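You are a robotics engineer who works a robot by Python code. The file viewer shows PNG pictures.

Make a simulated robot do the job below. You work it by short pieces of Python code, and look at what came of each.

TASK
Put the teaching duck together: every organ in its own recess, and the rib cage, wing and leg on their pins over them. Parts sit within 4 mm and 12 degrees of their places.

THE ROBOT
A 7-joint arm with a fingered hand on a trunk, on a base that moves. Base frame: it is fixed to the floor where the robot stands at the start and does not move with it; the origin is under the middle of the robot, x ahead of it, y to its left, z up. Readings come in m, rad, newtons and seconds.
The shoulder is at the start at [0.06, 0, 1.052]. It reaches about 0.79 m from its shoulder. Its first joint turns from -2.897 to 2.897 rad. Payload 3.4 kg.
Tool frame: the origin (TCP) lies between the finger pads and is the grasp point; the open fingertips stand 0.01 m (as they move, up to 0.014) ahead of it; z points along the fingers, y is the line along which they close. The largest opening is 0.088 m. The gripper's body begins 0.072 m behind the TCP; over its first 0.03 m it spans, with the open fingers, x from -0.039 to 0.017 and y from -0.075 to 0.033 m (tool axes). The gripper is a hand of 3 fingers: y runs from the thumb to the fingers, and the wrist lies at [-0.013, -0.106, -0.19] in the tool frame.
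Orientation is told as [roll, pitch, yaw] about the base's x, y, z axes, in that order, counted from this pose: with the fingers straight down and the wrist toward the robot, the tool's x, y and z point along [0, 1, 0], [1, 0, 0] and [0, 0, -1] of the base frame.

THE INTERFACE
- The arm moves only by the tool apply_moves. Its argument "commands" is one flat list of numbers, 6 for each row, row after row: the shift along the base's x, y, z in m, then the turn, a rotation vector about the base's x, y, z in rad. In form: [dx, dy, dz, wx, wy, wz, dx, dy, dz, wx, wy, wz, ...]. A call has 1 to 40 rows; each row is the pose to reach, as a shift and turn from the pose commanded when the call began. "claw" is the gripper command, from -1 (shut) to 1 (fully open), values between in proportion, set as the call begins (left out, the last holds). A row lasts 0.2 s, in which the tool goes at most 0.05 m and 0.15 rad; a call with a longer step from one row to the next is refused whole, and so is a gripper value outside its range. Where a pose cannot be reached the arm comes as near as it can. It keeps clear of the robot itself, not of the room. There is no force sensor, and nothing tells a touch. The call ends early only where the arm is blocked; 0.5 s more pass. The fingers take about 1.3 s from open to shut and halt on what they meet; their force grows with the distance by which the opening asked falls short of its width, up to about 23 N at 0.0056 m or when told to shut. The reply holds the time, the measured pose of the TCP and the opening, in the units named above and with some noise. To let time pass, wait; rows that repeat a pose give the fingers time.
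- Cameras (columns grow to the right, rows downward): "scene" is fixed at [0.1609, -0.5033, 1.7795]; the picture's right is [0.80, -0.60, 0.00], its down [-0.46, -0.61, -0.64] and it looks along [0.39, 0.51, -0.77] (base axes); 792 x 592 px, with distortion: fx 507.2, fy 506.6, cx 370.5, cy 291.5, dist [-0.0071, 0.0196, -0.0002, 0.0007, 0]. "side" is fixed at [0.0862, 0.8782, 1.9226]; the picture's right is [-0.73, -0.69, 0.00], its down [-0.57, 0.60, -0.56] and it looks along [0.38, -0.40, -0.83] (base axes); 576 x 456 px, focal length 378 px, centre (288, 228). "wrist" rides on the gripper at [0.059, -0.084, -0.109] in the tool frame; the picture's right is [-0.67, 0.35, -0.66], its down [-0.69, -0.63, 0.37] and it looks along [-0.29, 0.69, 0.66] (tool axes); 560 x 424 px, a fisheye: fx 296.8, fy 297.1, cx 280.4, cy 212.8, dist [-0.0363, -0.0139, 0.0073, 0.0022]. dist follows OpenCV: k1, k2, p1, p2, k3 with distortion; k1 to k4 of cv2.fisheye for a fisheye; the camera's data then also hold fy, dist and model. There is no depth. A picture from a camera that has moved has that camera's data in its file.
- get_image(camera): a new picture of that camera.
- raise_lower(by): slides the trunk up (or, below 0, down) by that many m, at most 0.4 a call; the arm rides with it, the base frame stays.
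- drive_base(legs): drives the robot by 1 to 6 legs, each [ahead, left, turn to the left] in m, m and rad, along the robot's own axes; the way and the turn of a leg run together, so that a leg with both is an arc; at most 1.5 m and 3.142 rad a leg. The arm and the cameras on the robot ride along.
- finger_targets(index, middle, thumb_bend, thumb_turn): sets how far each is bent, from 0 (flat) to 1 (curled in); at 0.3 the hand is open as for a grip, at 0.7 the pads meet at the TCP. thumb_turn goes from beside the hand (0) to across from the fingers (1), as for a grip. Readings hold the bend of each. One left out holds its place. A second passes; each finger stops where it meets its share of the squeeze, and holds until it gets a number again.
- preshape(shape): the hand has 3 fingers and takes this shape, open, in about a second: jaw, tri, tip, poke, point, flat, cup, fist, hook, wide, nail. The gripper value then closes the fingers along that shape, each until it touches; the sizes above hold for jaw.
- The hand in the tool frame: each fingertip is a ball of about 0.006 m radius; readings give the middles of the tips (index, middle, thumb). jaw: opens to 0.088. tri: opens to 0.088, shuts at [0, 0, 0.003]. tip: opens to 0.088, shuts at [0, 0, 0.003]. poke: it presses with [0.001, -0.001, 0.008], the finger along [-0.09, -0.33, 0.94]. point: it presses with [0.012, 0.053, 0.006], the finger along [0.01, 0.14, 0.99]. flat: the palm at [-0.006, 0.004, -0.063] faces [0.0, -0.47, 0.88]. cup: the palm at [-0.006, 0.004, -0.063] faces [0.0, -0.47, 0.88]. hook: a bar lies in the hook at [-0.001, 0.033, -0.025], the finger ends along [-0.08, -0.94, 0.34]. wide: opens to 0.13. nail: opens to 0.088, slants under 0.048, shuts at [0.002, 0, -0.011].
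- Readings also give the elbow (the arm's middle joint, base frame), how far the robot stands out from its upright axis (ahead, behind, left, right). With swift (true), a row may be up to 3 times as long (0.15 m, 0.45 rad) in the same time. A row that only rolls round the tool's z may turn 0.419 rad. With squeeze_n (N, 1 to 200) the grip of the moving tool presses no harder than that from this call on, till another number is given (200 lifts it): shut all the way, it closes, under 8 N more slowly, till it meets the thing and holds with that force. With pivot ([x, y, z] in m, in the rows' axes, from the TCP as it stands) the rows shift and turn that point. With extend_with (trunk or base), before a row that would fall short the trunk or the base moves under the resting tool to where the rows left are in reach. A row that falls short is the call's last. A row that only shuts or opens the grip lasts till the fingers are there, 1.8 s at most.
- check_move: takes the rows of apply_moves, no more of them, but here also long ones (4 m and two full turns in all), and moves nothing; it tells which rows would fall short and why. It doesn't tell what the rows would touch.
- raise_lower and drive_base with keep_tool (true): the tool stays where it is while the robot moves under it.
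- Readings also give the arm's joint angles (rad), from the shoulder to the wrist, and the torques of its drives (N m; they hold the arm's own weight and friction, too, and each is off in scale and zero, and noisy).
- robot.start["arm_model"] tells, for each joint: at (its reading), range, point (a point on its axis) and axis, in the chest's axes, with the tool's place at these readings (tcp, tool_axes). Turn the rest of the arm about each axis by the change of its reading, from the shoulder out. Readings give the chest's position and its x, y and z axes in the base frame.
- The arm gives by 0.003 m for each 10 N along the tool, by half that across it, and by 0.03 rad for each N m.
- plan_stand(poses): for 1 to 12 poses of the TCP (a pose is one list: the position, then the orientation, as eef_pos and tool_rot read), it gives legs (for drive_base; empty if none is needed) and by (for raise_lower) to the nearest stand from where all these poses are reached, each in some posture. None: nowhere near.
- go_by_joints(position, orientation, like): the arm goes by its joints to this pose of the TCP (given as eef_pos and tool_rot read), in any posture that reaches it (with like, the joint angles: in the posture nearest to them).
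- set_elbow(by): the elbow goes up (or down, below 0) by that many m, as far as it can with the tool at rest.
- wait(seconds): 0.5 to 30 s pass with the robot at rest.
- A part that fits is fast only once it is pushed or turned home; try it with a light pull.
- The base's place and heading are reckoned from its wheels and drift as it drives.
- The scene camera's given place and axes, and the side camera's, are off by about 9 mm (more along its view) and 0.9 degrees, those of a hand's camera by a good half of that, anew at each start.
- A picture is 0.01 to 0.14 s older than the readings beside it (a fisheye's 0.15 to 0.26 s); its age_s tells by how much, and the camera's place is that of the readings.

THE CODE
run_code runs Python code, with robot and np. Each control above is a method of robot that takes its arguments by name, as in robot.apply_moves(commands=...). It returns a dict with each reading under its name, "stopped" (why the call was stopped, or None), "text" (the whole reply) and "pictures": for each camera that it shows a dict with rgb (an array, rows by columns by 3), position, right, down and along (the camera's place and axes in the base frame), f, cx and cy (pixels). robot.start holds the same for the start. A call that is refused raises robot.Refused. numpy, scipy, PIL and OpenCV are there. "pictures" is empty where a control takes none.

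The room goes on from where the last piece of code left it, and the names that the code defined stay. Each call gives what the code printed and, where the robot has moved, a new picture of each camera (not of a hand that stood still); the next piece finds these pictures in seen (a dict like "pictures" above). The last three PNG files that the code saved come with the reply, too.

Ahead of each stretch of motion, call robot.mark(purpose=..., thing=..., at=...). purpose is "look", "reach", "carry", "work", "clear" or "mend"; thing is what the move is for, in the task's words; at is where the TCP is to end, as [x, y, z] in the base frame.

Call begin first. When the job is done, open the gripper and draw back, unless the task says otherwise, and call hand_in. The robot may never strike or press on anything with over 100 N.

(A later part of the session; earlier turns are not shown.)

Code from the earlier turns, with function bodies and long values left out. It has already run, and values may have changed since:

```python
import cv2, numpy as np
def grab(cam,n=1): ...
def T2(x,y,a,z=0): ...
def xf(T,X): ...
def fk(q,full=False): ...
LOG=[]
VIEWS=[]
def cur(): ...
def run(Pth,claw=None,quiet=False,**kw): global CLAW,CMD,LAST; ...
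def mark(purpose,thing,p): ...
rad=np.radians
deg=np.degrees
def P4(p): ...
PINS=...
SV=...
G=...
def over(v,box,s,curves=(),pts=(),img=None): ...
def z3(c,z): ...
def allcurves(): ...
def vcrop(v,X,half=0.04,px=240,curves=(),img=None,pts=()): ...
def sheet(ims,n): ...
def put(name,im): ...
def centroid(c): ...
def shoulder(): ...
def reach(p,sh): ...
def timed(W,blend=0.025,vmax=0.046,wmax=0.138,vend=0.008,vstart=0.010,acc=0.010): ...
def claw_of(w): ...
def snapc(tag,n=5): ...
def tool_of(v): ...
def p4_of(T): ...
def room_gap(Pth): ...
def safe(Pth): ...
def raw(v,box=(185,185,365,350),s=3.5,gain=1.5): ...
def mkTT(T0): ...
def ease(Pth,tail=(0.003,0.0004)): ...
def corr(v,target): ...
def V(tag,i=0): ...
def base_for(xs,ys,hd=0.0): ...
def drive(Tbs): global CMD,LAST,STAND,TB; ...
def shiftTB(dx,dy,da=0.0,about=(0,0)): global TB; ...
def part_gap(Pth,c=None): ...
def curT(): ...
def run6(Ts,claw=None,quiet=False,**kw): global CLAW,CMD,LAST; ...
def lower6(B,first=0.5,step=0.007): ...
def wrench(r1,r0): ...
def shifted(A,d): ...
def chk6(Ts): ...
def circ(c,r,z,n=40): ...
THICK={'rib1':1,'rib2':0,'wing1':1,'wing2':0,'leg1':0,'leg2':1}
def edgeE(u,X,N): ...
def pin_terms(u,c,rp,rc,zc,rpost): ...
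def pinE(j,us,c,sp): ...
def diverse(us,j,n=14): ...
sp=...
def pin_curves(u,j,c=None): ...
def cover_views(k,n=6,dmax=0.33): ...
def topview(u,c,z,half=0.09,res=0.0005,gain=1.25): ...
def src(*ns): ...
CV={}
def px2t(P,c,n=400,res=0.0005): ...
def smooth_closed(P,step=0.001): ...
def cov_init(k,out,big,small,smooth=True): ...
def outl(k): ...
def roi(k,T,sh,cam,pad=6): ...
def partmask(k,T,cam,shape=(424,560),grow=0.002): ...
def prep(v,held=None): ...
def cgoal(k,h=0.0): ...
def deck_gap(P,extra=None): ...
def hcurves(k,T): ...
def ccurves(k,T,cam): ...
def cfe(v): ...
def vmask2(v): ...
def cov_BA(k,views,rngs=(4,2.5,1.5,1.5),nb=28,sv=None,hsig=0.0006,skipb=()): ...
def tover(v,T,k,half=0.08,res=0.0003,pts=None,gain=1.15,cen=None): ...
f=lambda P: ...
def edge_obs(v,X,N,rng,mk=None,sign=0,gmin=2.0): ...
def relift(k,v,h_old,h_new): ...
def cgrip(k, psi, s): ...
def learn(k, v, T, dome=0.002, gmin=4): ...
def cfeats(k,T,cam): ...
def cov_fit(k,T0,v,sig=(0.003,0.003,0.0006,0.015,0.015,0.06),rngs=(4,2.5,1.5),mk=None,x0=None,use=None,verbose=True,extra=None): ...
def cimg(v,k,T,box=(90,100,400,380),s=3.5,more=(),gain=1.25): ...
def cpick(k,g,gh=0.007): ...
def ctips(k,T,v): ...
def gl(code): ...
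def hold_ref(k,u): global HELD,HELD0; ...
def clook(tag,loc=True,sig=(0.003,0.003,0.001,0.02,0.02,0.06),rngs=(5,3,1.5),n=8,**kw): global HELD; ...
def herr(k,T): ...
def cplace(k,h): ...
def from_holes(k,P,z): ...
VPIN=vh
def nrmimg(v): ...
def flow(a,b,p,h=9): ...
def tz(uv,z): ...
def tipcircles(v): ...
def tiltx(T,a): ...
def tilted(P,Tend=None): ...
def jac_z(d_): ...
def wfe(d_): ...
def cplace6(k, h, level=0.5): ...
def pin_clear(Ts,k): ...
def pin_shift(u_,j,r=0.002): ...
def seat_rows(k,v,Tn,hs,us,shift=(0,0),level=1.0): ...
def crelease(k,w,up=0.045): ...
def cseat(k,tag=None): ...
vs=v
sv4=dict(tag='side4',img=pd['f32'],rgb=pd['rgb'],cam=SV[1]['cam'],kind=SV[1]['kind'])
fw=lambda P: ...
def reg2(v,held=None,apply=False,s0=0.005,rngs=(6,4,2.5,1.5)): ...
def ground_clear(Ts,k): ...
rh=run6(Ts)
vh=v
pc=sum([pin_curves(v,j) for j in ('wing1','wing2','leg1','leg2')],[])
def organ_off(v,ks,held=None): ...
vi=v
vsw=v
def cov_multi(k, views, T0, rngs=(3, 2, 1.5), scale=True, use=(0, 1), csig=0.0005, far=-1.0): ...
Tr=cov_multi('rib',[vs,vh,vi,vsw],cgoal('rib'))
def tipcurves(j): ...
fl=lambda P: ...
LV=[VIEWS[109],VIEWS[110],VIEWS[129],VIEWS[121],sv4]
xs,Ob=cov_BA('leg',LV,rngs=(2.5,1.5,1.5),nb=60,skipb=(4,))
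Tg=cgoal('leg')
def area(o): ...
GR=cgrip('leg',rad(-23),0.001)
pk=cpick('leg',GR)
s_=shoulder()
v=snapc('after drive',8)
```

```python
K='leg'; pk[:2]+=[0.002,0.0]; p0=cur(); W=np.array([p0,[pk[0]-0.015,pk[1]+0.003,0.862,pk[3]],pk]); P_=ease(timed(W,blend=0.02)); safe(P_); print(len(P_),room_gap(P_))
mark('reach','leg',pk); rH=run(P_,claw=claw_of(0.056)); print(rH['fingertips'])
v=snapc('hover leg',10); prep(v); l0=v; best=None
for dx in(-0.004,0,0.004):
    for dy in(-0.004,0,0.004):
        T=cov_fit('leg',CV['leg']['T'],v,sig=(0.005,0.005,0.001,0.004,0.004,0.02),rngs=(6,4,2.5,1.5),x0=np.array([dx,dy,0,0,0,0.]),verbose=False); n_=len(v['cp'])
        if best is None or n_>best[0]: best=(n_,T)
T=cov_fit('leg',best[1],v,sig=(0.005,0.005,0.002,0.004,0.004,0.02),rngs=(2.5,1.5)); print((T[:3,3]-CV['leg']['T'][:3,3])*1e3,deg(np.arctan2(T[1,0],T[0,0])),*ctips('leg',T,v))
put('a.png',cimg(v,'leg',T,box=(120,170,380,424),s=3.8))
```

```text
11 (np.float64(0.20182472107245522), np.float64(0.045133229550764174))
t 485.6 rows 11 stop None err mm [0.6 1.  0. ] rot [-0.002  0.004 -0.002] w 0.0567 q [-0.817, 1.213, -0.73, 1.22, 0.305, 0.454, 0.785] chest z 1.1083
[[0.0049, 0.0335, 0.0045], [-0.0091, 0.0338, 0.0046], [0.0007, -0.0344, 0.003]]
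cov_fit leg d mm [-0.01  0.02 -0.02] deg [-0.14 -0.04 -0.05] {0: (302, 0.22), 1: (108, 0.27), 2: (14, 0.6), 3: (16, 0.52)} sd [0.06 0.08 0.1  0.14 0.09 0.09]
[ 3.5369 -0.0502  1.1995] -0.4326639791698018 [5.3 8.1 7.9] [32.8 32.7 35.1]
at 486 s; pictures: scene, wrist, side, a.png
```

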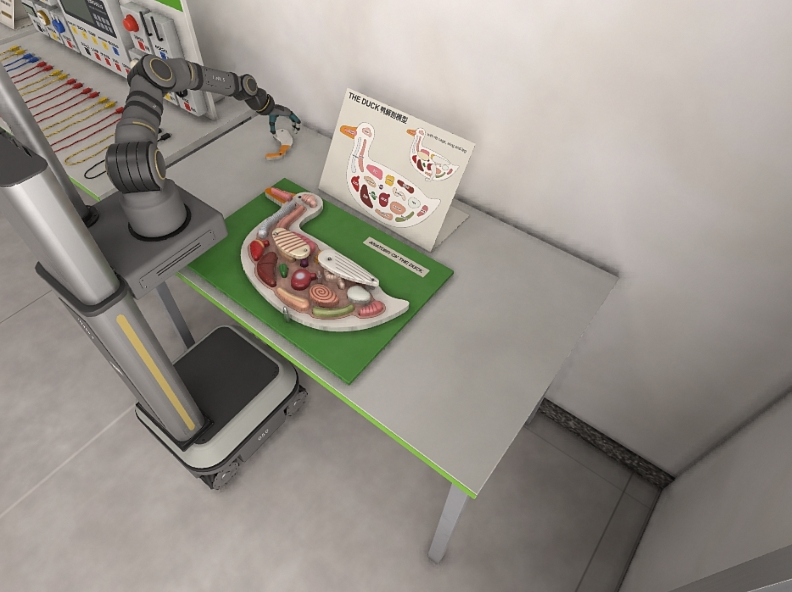

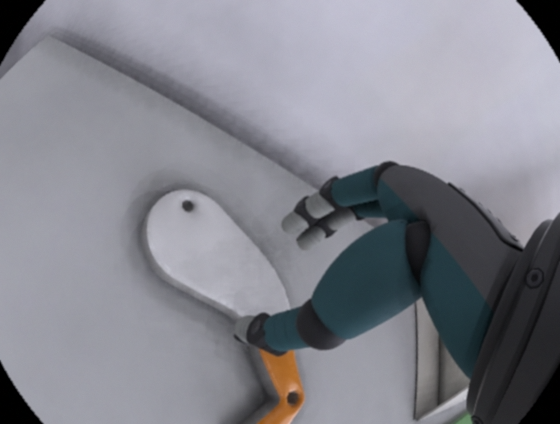

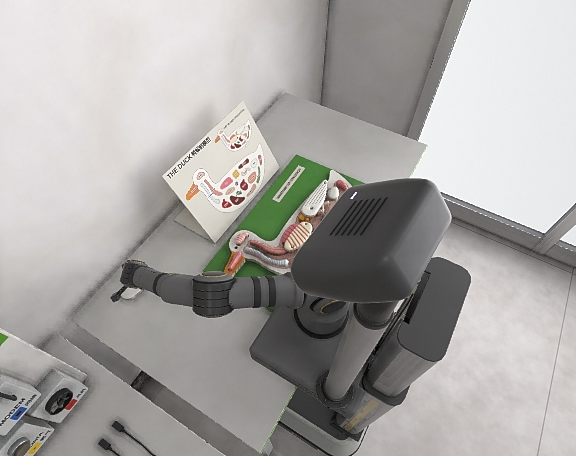

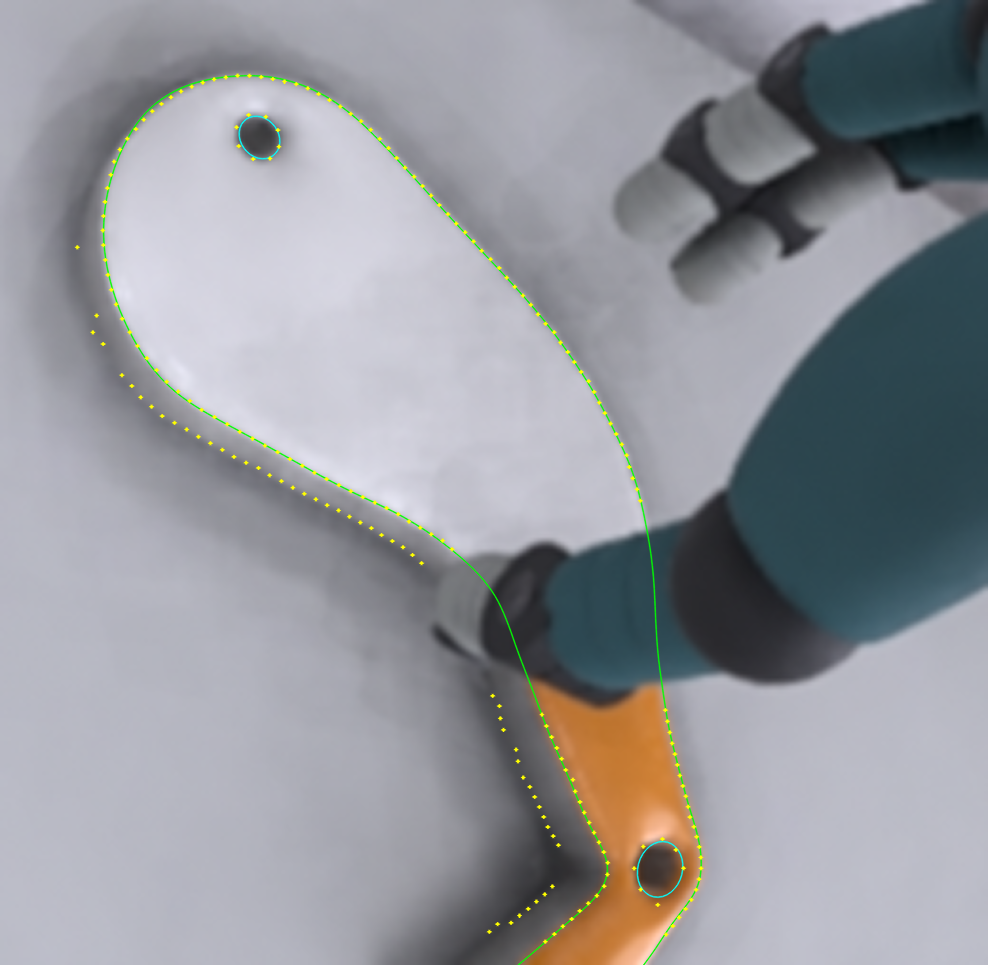

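```python
T=l0['Tn']; CV['leg']['T']=T2(T[0,3],T[1,3],np.arctan2(T[1,0],T[0,0]),T[2,3]); GR=cgrip('leg',rad(-23),0.0005); pk=cpick('leg',GR); tg=corr(l0,pk); tg[2]=0.8111; print(tg,cur())
B=tiltx(P4(tg),rad(-1.4)); Ts=lower6(B); assert chk6(Ts).startswith('every'); mark('reach','leg',tg); r1=run6(Ts); print(wrench(r1,rH)[0],r1['fingertips'])
u=snapc('open leg',8); prep(u,('leg',CV['leg']['T']))
T=cov_fit('leg',CV['leg']['T'],u,sig=(0.003,0.003,0.002,0.006,0.006,0.02),rngs=(5,3,1.5)); print('tips',*ctips('leg',T,u),'tool x of tips',(xf(np.linalg.inv(tool_of(u))@T,np.array([[-0.0007,-0.0005,0.005]]))*1e3).round(1)); uo=u
put('a.png',cimg(u,'leg',T,box=(140,150,400,424),s=3.5))
```

```text
[ 0.5967  0.4423  0.8111 -0.4075] [ 0.596   0.4442  0.84   -0.4014]
t 487.0 rows 6 stop None err mm [-0.4  1.1 -0.3] rot [-0.005  0.005  0.004] w 0.0567 chest z 1.1083
[-1.9  0.2  2. ] [[0.0049, 0.0335, 0.0045], [-0.0091, 0.0338, 0.0046], [0.0007, -0.0344, 0.003]]
cov_fit leg d mm [-0.52 -0.79 -1.69] deg [-0.42 -0.6   0.23] {0: (260, 0.32), 1: (99, 0.46), 2: (14, 0.67), 3: (16, 0.61)} sd [0.07 0.08 0.1  0.15 0.09 0.1 ]
tips [6.5 9.4 6.9] [6.6 6.5 7.5] tool x of tips [[ -1.6 -16.8   5.7]]
at 487 s; pictures: scene, wrist, side, a.png
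```

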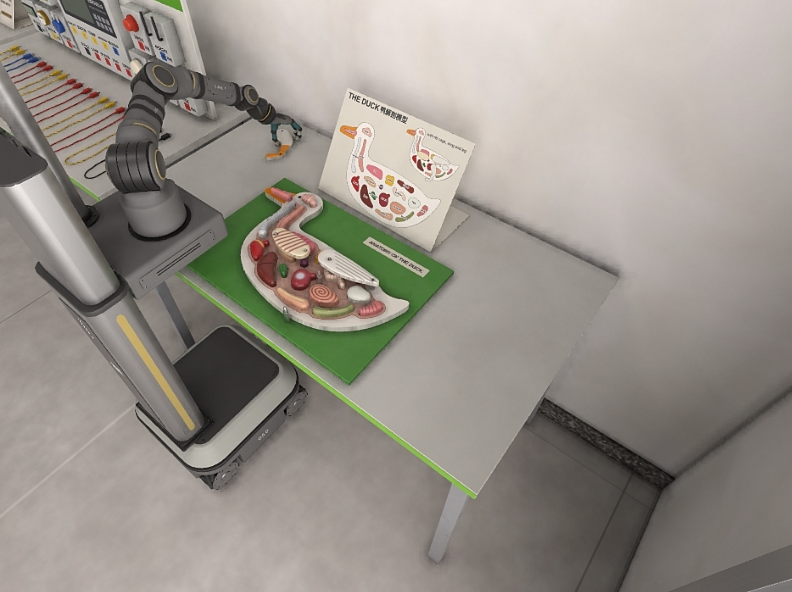

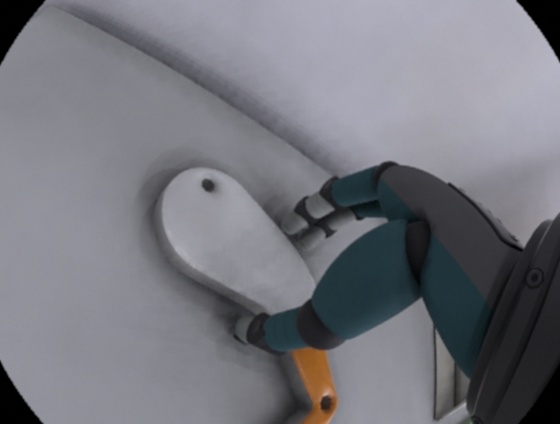

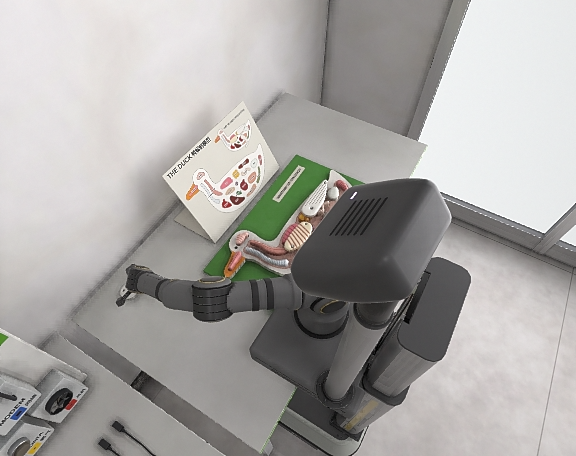

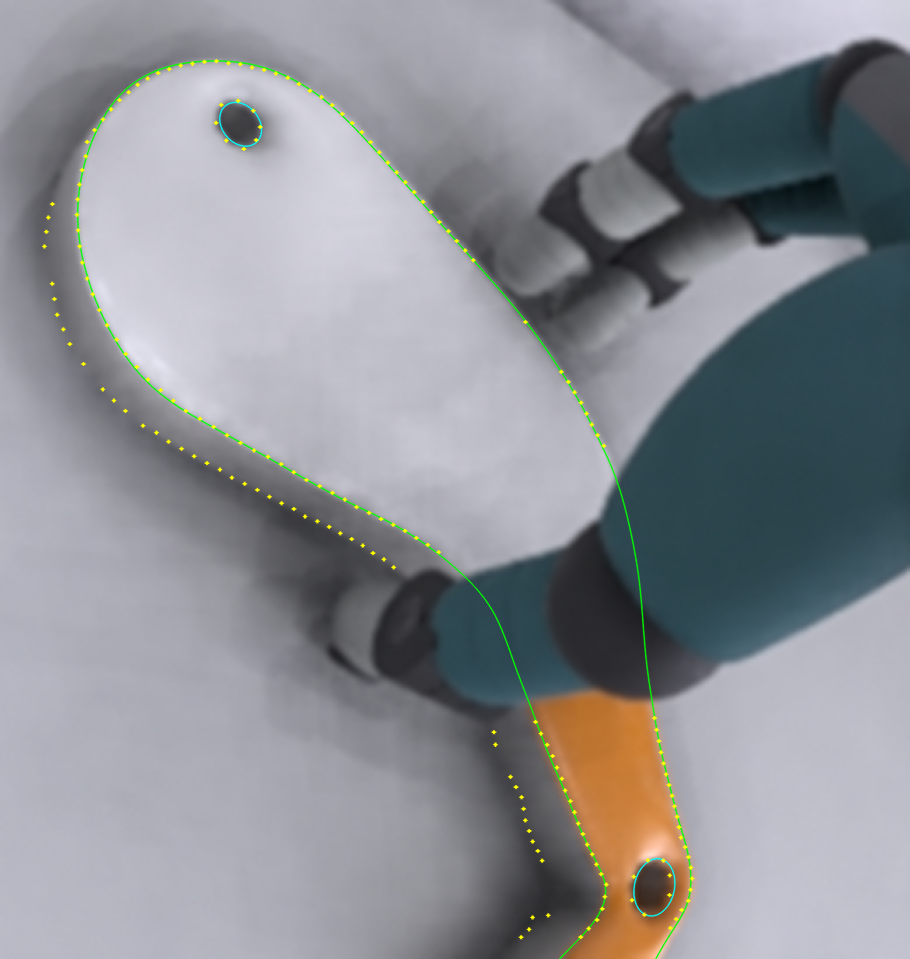

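```python
B=tiltx(shifted(curT(),[0,0,-0.0012]),rad(-0.7)); r2=run6([B]*5,claw=-1,squeeze_n=200); print(r2['fingertips'],r2['bend'],wrench(r2,r1)[0])
u=snapc('grip leg',8); prep(u,('leg',CV['leg']['T']))
T=cov_fit('leg',uo['Tn'],u,sig=(0.003,0.003,0.001,0.01,0.01,0.06),rngs=(7,4,2.5,1.5)); gp_=ctips('leg',T,u); print('tips',*gp_); ug=u
assert r2['width']>0.025 and gp_[1].max()<8.5
CV['leg']['T']=T; HELD=np.linalg.inv(tool_of(u))@T; HELD0=HELD.copy(); A=curT(); mark('carry','leg',cplace('leg',0.027))
r=run6([shifted(A,[0,0,z]) for z in(0.003,0.008,0.0125,0.013)]); print(r['fingertips'],r['bend'])
va=clook('lift leg',loc=False,rngs=(5,3,1.5,1.5))
put('a.png',np.hstack([raw(w_,box=(140,150,380,424),s=2.6,gain=1.3) for w_ in(ug,va)]))
```

```text
t 488.5 rows 5 stop None err mm [-1.1  1.1  2. ] rot [-0.001  0.006  0.005] w 0.034 chest z 1.1083
[[0.0045, 0.0221, 0.0032], [-0.0096, 0.0189, 0.0024], [0.0001, -0.0281, 0.0015]] [0.56, 0.58, 0.55, 1.0] [-0.2  1.1  1.3]
cov_fit leg d mm [-3.45  2.22  0.22] deg [-0.79 -0.1   0.19] {0: (215, 0.29), 1: (81, 0.8), 2: (16, 0.55), 3: (16, 0.6)} sd [0.13 0.08 0.14 0.2  0.12 0.12]
tips [-1.7 -1.7 -2.3] [6.9 7.4 8. ]
t 489.9 rows 4 stop None err mm [-0.1  0.8  0.4] rot [-0.     0.003  0.004] w 0.0297 chest z 1.1083
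[[0.0059, 0.0213, 0.0034], [-0.0095, 0.0195, 0.0026], [-0.001, -0.0269, 0.0025]] [0.56, 0.58, 0.55, 1.0]
cov_fit leg d mm [0.11 0.08 0.56] deg [ 0.09 -0.71  0.15] {0: (235, 0.28), 1: (109, 0.31), 2: (15, 0.65), 3: (16, 0.6)} sd [0.08 0.08 0.12 0.17 0.11 0.1 ]
in hand since grip: mm [ 0.2  0.3 -0.6] deg [-0.6  0.4 -0.1] tips [-2.8 -1.3 -3.3] [5.6 6.3 6.5]
at 490 s; pictures: scene, wrist, side, a.png
```

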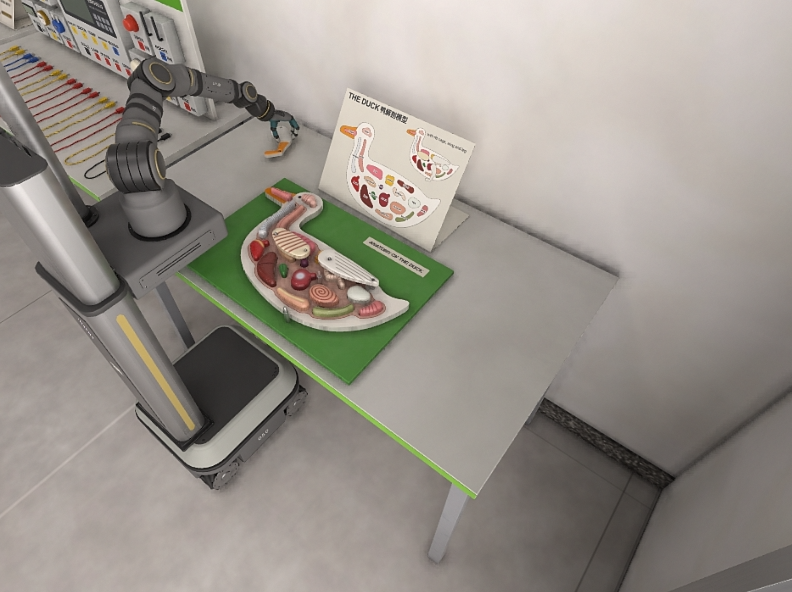

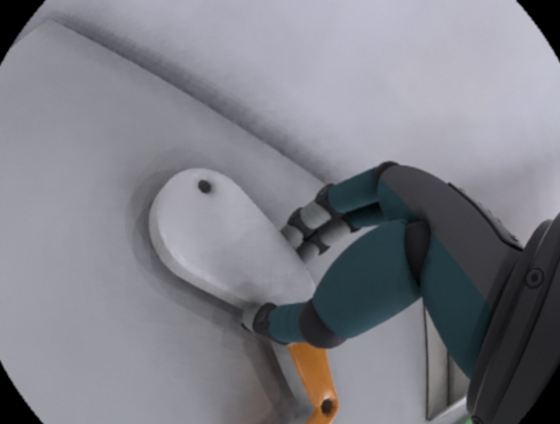

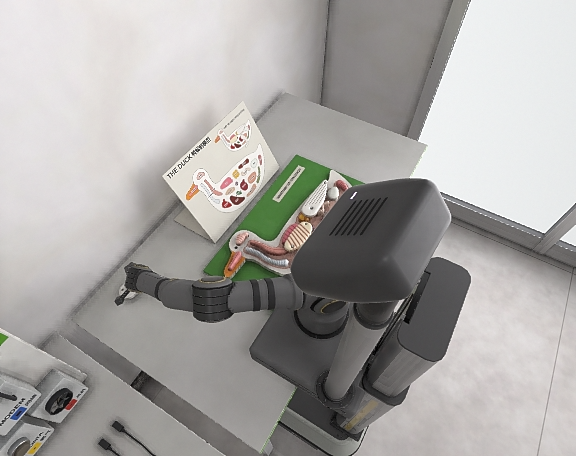

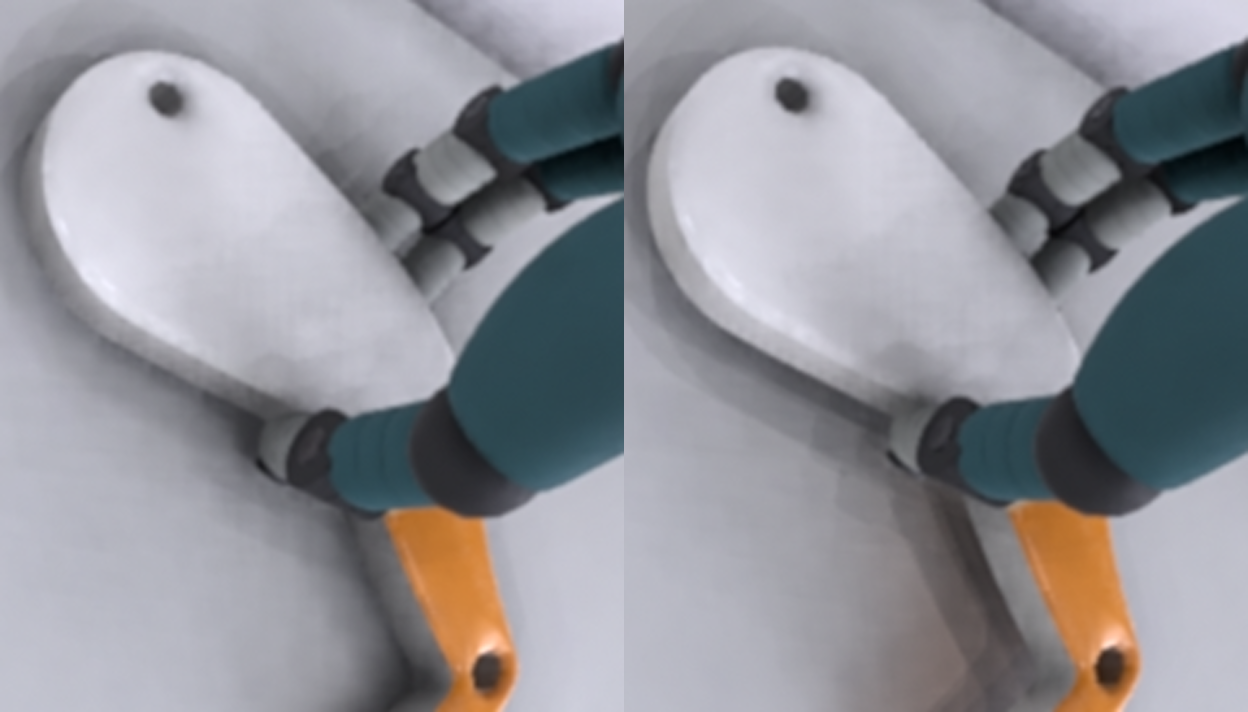

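```python
HELD0=HELD.copy(); p0=cur(); W=np.array([p0,[0.53,0.42,0.829,rad(-25)],[0.47,0.385,0.834,rad(-27)]])
P_=ease(timed(W,blend=0.015,vmax=0.026,wmax=0.078,vstart=0.005,acc=0.004,vend=0.005),tail=(0.0004,)); Ts=tilted(P_); print(len(P_),room_gap(P_),ground_clear(Ts,'leg')); assert chk6(Ts).startswith('every')
r=run6(Ts); print(r['fingertips'],r['bend']); assert r['width']>0.02
vb=clook('mid leg',loc=False,rngs=(5,3,1.5,1.5)); put('a.png',over(vb,(0,0,560,424),2,list(allcurves())+[(xf(vb['Tn'],z3(CV['leg']['out'],0.011)),(0,255,0),True)]))
```

```text
11 (np.float64(0.14724803998592545), np.float64(0.050904179437421336)) [10. 11. 12. 14. 16. 17. 19. 20. 20. 21. 21.]
t 492.3 rows 11 stop None err mm [ 0.2  1.6 -0.4] rot [-0.003  0.003  0.005] w 0.03 chest z 1.1083
[[0.0059, 0.0213, 0.0034], [-0.0095, 0.0195, 0.0026], [-0.001, -0.0269, 0.0025]] [0.56, 0.58, 0.55, 1.0]
cov_fit leg d mm [-0.09  0.33  0.25] deg [-0.13 -0.01 -0.19] {0: (236, 0.31), 1: (111, 0.23), 2: (12, 0.62), 3: (16, 0.62)} sd [0.08 0.08 0.1  0.17 0.1  0.1 ]
in hand since grip: mm [ 0.2 -0.2 -0.3] deg [-0.1 -0.1  0.2] tips [-2.6 -1.  -3.5] [5.3 6.  6.3]
at 492 s; pictures: scene, wrist, side, a.png
```

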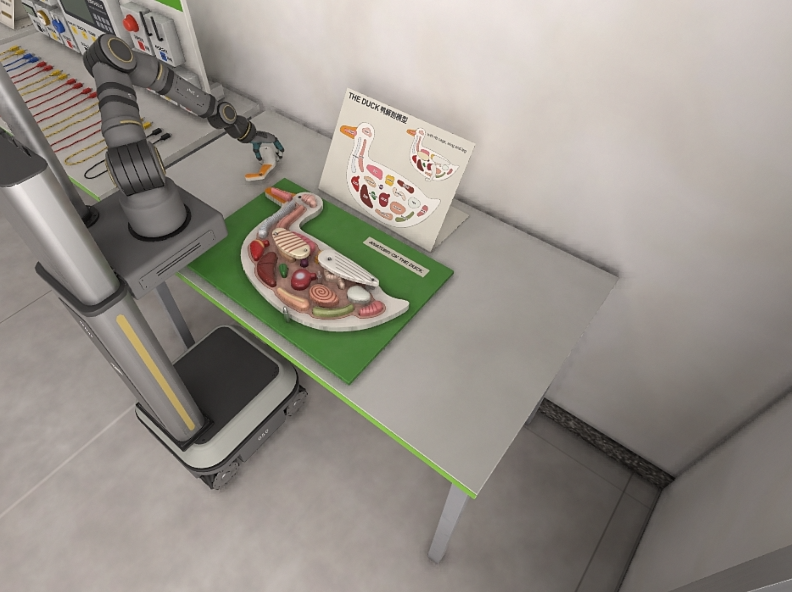

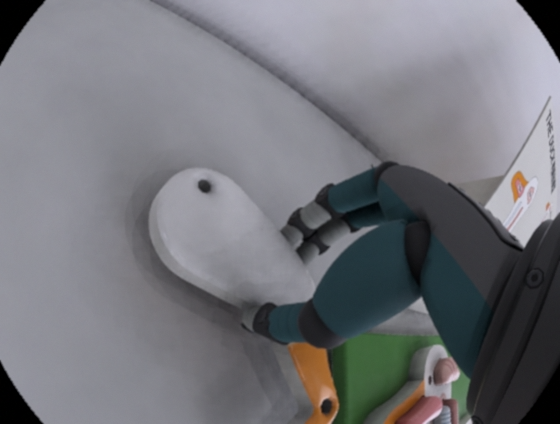

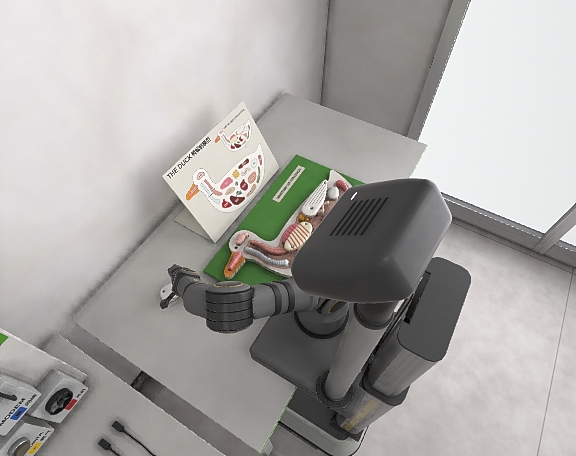

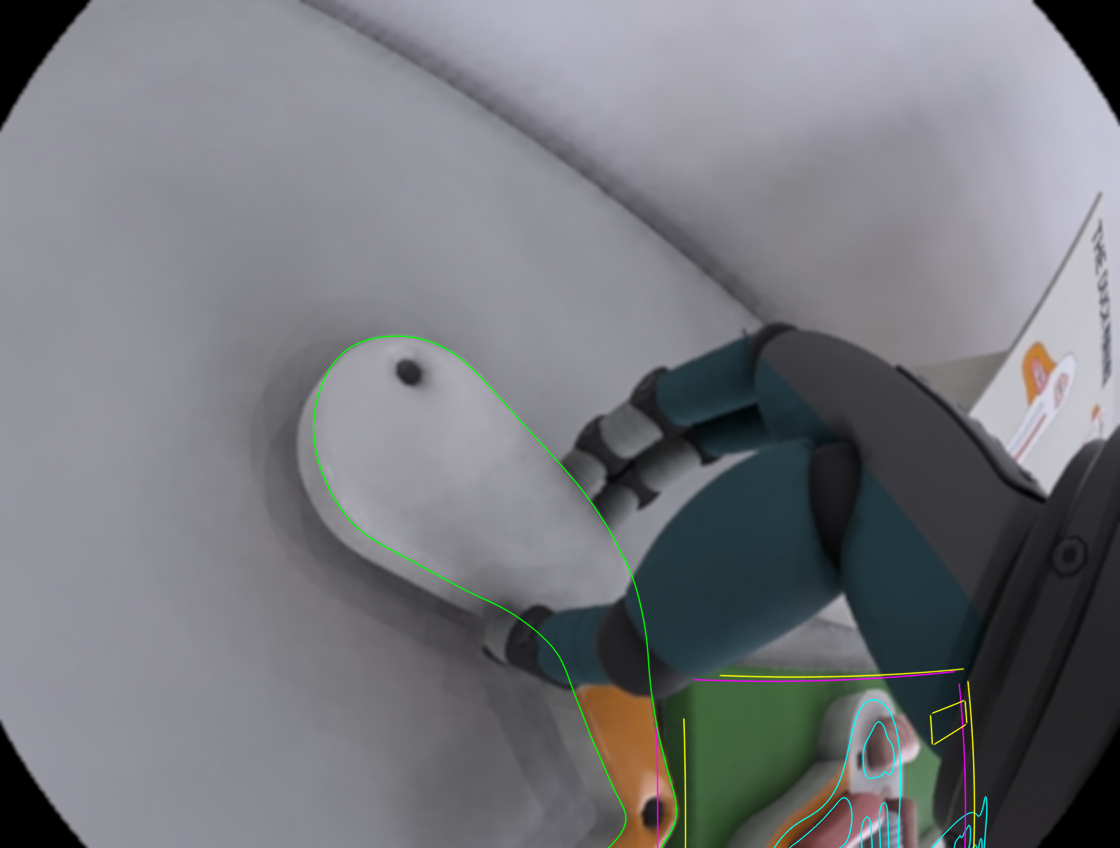

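```python
Kk=K; va_=V('after drive'); d1=reg2(va_,None); d2=reg2(vb,HELD)
put('a.png',np.hstack([over(va_,(300,300,500,424),3.2,list(allcurves())),over(vb,(310,300,510,424),3.2,list(allcurves()))]))
```

```text
locate n 33 med 0.222 vs readings mm [-3.9  4.9  0.1] mrad [-1.5  0.1  3.7] sd mm [1.91 1.33 0.8 ]
stand off mm [ 3.9 -4.9 -0.1] mrad -3.7
locate n 14 med 0.221 vs readings mm [-3.7  0.  -0. ] mrad [-0.1  0.   2.6] sd mm [1.45 5.01 0.84]
stand off mm [ 3.7 -0.   0. ] mrad -2.7
at 492 s; pictures: a.png
```

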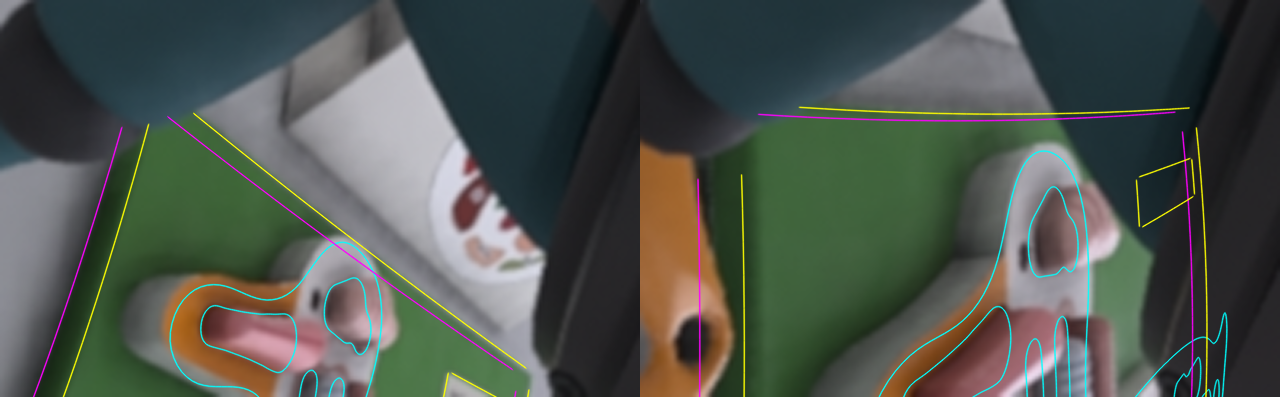

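```python
shiftTB(0.004,-0.0032,-0.0045,about=(0.45,0.43))
Te=cplace6('leg',0.028); pl=p4_of(Te); p0=cur(); print(pl,p0,shoulder())
W=np.array([p0,[0.435,0.30,0.868,rad(-30)],[0.40,0.19,0.888,rad(-35)],[0.345,0.065,0.899,rad(-43)],[0.25,-0.035,0.899,rad(-53)],[pl[0]+0.008,pl[1]+0.004,0.896,pl[3]],pl]); W[:,3]=np.unwrap(W[:,3])
P_=ease(timed(W,blend=0.025,vmax=0.028,wmax=0.084,vstart=0.005,acc=0.004,vend=0.005),tail=(0.0015,0.0003)); Ts=tilted(P_,Te); EX=xf(HELD,np.vstack([z3(CV['leg']['out'][::4],z) for z in(0,0.012)]))
print(len(P_),room_gap(P_),part_gap(P_,CV['leg']['out'][::4]),deck_gap(P_,EX),'pins',pin_clear(Ts,'leg'),ground_clear(Ts,'leg'),(np.diff(P_[:,2])*1e3).round(0),min(reach(p,shoulder())[0] for p in P_)); print(chk6(Ts)[:200])
```

```text
[ 0.1408 -0.0997  0.889  -1.0494] [ 0.4662  0.3883  0.834  -0.4667] [0.0246 0.2927 1.1086]
29 (np.float64(0.058696859304570026), np.float64(0.17833623548262392)) (0.07, 0.195) 0.128 pins 10.0 [24. 27. 33. 26. -4.  4.  9. 14. 19. 23. 26. 29. 31. 18. 20. 21. 21. 21. 22. 22. 21. 21. 20. 20. 17. 29. 28. 27. 27.] [ 4.  5.  6.  8.  8.  6.  5.  5.  4.  3.  2.  2.  2.  2.  1.  0.  0.  0. -0. -1. -1. -1. -1. -2. -3. -2. -0. -0.] 0.2805356869284026
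every row is in reach
fingertips at the last pose, as now bent (base frame): [[0.517, 0.173, 0.885], [0.505, 0.165, 0.885], [0.482, 0.206, 0.886]]
at 492 s; pictures: scene, wrist, side
```

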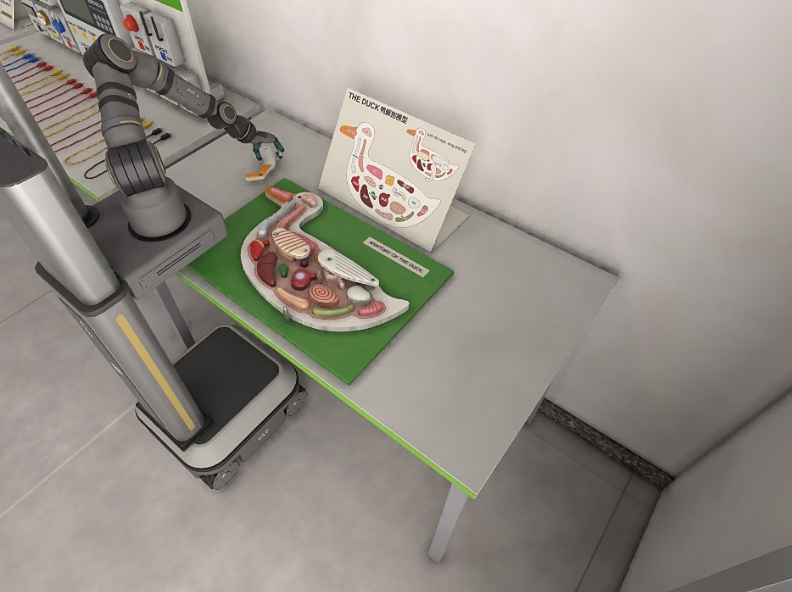

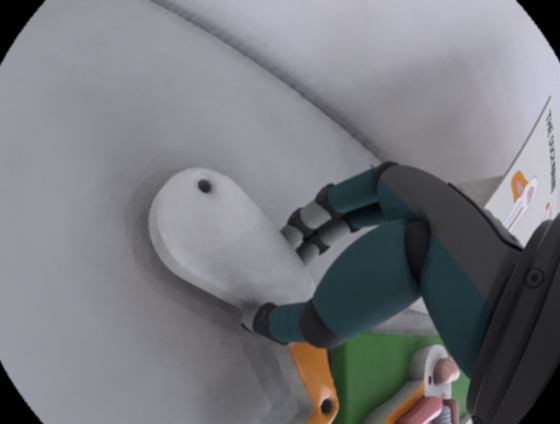

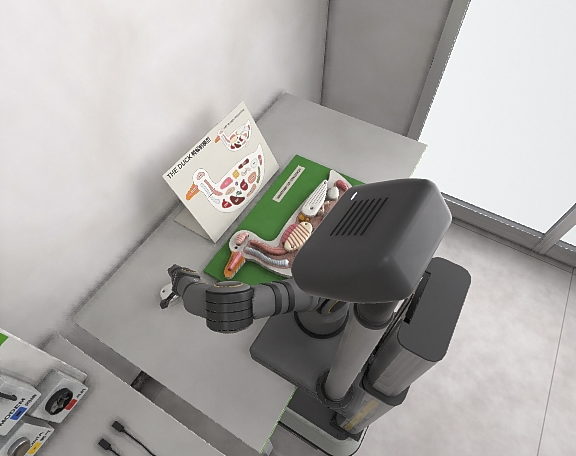

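```python
W=np.array([p0,[0.462,0.372,0.866,rad(-27.5)],[0.437,0.29,0.884,rad(-30)],[0.40,0.19,0.893,rad(-35)],[0.345,0.065,0.899,rad(-43)],[0.25,-0.035,0.899,rad(-53)],[pl[0]+0.008,pl[1]+0.004,0.896,pl[3]],pl]); W[:,3]=np.unwrap(W[:,3])
P_=ease(timed(W,blend=0.02,vmax=0.028,wmax=0.084,vstart=0.004,acc=0.002,vend=0.006),tail=(0.0015,0.0003)); Ts=tilted(P_,Te); gc=ground_clear(Ts,'leg')
print(len(P_),room_gap(P_),'pins',pin_clear(Ts,'leg'),gc,(np.diff(P_[:,2])*1e3).round(0)); assert gc.min()>=10 and chk6(Ts).startswith('every')
mark('carry','leg',pl); rh=run6(Ts); print(rh['fingertips'],rh['bend']); assert rh['width']>0.02
v=clook('hover leg pins',loc=False,sig=(0.003,0.003,0.002,0.05,0.05,0.06),rngs=(6,4,2.5,1.5)); d_=reg2(v,HELD,s0=0.004,rngs=(6,4,2.5,1.5)); v['Tn']=tool_of(v)@HELD; print(*herr('leg',v['Tn'])); vh=v
pc=sum([pin_curves(v,j) for j in ('leg1','leg2')],[])
put('a.png',cimg(v,'leg',v['Tn'],box=(110,130,400,424),s=3.3,more=pc,gain=1.1))
put('b.png',over(v,(0,0,560,424),2.2,list(allcurves())+pc))
```

```text
34 (np.float64(0.06129799761631259), np.float64(0.17670278800416386)) pins 10.0 [26. 32. 40. 48. 55. 46. 12. 15. 19. 22. 24. 27. 29. 30. 32. 33. 19. 21. 21. 21. 21. 22. 22. 21. 21. 21. 20. 20. 19. 33. 30. 28. 27. 27.] [ 6.  8.  8.  7.  4.  3.  4.  4.  3.  2.  2.  2.  2.  1.  1.  1.  1.  0.  0.  0.  0. -0. -0. -1. -0. -0. -0. -0. -2. -3. -2. -0. -0.]
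t 500.5 rows 34 stop None err mm [ 0.4  1.1 -0.7] rot [0.003 0.002 0.003] w 0.0002 chest z 1.1092
[[0.0047, -0.0002, 0.0026], [-0.0094, 0.003, 0.0035], [-0.002, 0.0022, 0.0006]] [0.72, 0.7, 0.7, 1.0]
Traceback (most recent call last):
  File "code239", line 4, in <module>
    mark('carry','leg',pl); rh=run6(Ts); print(rh['fingertips'],rh['bend']); assert rh['width']>0.02
                                                                                    ^^^^^^^^^^^^^^^^
AssertionError
at 501 s; pictures: scene, wrist, side
```

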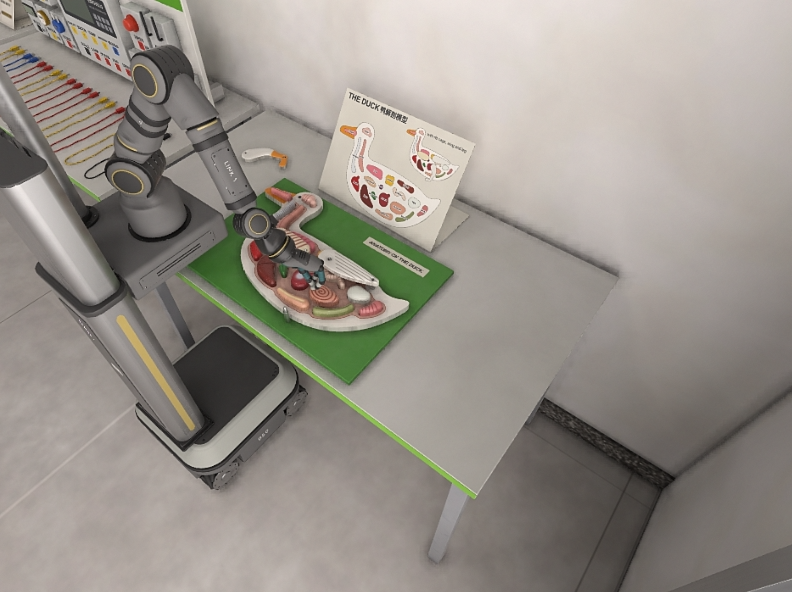

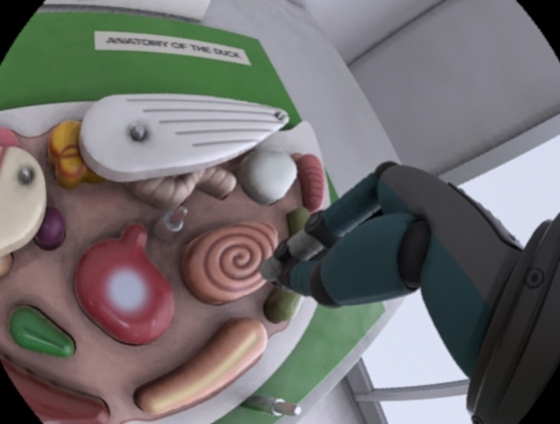

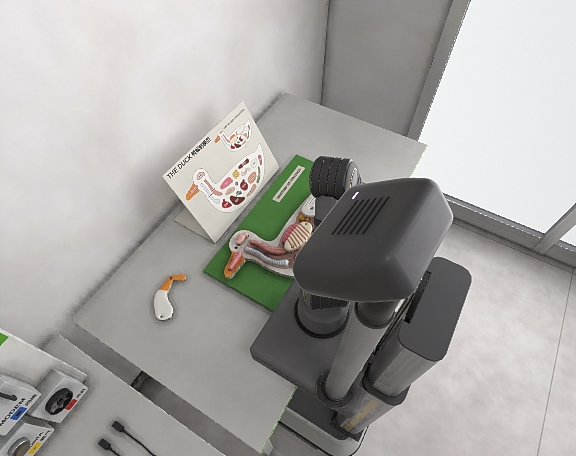

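```python
pd=grab('side',8); sv5=dict(tag='side5',img=pd['f32'],rgb=pd['rgb'],cam=SV[1]['cam'],kind=SV[1]['kind'])
put('a.png',topview(sv5,(0.48,0.42),0.812,0.12,0.0003,1.0))
Lg=[d_ for d_ in LOG if 'joint torques' in d_ and 'claw' in d_]
def tau_model(j):
    def fe(d_):
        q=np.array(d_['joint angles']); T,Ps,As=fk(q,True); R=T[:3,:3]; g=np.array([0,0,1.]); f_=[np.cross(As[j],T[:3,3]-Ps[j])@g]+[np.cross(As[j],R[:,a])@g for a in range(3)]
        for i in range(j+1,7): f_+=[np.cross(As[j],Ps[i]-Ps[j])@g,np.cross(As[j],As[i])@g]
        return np.r_[f_,1]
    X=np.array([fe(d_) for d_ in Lg]); y=np.array([d_['joint torques'][j] for d_ in Lg]); emp=np.array([d_['claw']>-0.99 or d_['width']<0.002 for d_ in Lg]); w=np.linalg.lstsq(X[emp],y[emp],rcond=1e-4)[0]; e=y-X@w
    return e,X[:,0],e[emp].std()
Ms=[tau_model(j) for j in range(1,6)]; print([round(m[2],2) for m in Ms])
for i,d_ in enumerate(Lg):
    if d_['time']>405:
        num=sum(m[0][i]*m[1][i]/m[2]**2 for m in Ms); den=sum(m[1][i]**2/m[2]**2 for m in Ms); print(d_['time'],round(d_['width']*1e3),'load %.1f +- %.1f N'%(num/den,den**-0.5),np.round(d_['joint angles'],2))
VLP=snapc('over leg pins empty',8); prep(VLP); d_=reg2(VLP,None,s0=0.004)
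```

```text
[np.float64(0.32), np.float64(0.18), np.float64(0.22), np.float64(0.07), np.float64(0.09)]
408.1 79 load 0.8 +- 0.6 N [-1.83  0.77 -0.35  1.87  0.17  1.19  2.88]
409.3 79 load -0.5 +- 0.6 N [-1.81  0.86 -0.33  1.84  0.2   1.13  2.87]
410.9 54 load 0.6 +- 0.6 N [-1.81  0.86 -0.33  1.84  0.19  1.13  2.87]
412.0 53 load 3.0 +- 0.6 N [-1.82  0.82 -0.34  1.86  0.18  1.16  2.88]
417.8 0 load 0.9 +- 0.6 N [-0.16  0.8  -1.    2.13  0.26  1.07  2.2 ]
422.9 73 load -0.7 +- 0.6 N [-1.68  0.86 -0.48  1.78  0.38  1.27  2.91]
424.2 73 load -2.1 +- 0.6 N [-1.66  0.95 -0.45  1.73  0.39  1.25  2.89]
425.0 58 load -1.6 +- 0.6 N [-1.66  0.95 -0.46  1.73  0.39  1.25  2.89]
426.2 55 load 2.7 +- 0.6 N [-1.66  0.93 -0.46  1.74  0.38  1.26  2.89]
431.4 0 load 0.3 +- 0.6 N [-1.18  0.96 -0.64  1.76  0.38  1.27  2.64]
434.0 69 load 0.4 +- 0.6 N [-1.59  0.91 -0.51  1.72  0.39  1.31  2.87]
435.4 69 load -1.3 +- 0.6 N [-1.57  0.98 -0.48  1.7   0.41  1.28  2.87]
437.0 47 load -1.3 +- 0.6 N [-1.57  0.98 -0.48  1.7   0.42  1.27  2.87]
438.9 46 load 1.6 +- 0.6 N [-1.54  0.96 -0.51  1.71  0.39  1.28  2.84]
441.5 46 load 2.3 +- 0.6 N [-1.17  0.96 -0.65  1.78  0.39  1.24  2.63]
446.9 45 load 3.0 +- 0.6 N [-0.23  0.88 -1.09  2.14  0.35  1.08  2.12]
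448.9 45 load 2.9 +- 0.6 N [-0.28  0.93 -1.06  2.19  0.39  0.96  2.19]
451.4 70 load 1.4 +- 0.6 N [-0.28  0.81 -1.18  2.15  0.29  1.14  2.1 ]
456.2 70 load -0.5 +- 0.6 N [-0.28  0.81 -1.18  2.15  0.29  1.14  2.1 ]
463.4 72 load -0.1 +- 0.4 N [ 0.22  1.14 -0.3   1.1  -2.05 -1.06  1.19]
465.0 72 load -2.5 +- 0.4 N [ 0.24  1.18 -0.27  1.14 -1.98 -0.99  1.12]
466.2 50 load -2.0 +- 0.4 N [ 0.24  1.18 -0.27  1.14 -1.98 -0.99  1.12]
467.3 43 load 1.6 +- 0.4 N [ 0.24  1.15 -0.28  1.16 -1.99 -1.    1.13]
468.9 43 load 1.7 +- 0.4 N [ 0.24  1.15 -0.28  1.16 -1.99 -1.    1.13]
473.4 43 load 1.7 +- 0.5 N [-1.58  0.62 -0.94  2.3   0.16 -0.01  0.7 ]
475.6 42 load 1.3 +- 0.5 N [-1.49  0.68 -0.84  2.27  0.19 -0.05  0.72]
478.3 68 load 0.0 +- 0.5 N [-1.67  0.55 -1.06  2.3   0.15  0.09  0.68]
482.1 68 load -0.6 +- 0.5 N [-1.67  0.55 -1.06  2.3   0.15  0.08  0.68]
485.6 57 load 0.2 +- 0.4 N [-0.82  1.21 -0.73  1.22  0.3   0.45  0.78]
487.0 57 load -0.2 +- 0.4 N [-0.82  1.29 -0.74  1.2   0.31  0.4   0.83]
488.5 34 load -1.6 +- 0.4 N [-0.83  1.3  -0.74  1.21  0.31  0.39  0.84]
489.9 30 load 0.9 +- 0.4 N [-0.84  1.26 -0.75  1.23  0.3   0.39  0.83]
492.3 30 load 1.3 +- 0.5 N [-1.12  0.95 -0.81  1.98  0.3   0.07  0.83]
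500.5 0 load 0.1 +- 0.5 N [ 0.95  0.44 -0.46  2.25 -1.19 -0.39  1.01]
locate n 112 med 0.115 vs readings mm [ 2.4 -1.8  0. ] mrad [-0.9 -0.1  1.6] sd mm [0.32 0.62 0.14]
stand off mm [-2.4  1.8 -0. ] mrad -1.6
at 505 s; pictures: a.png
```

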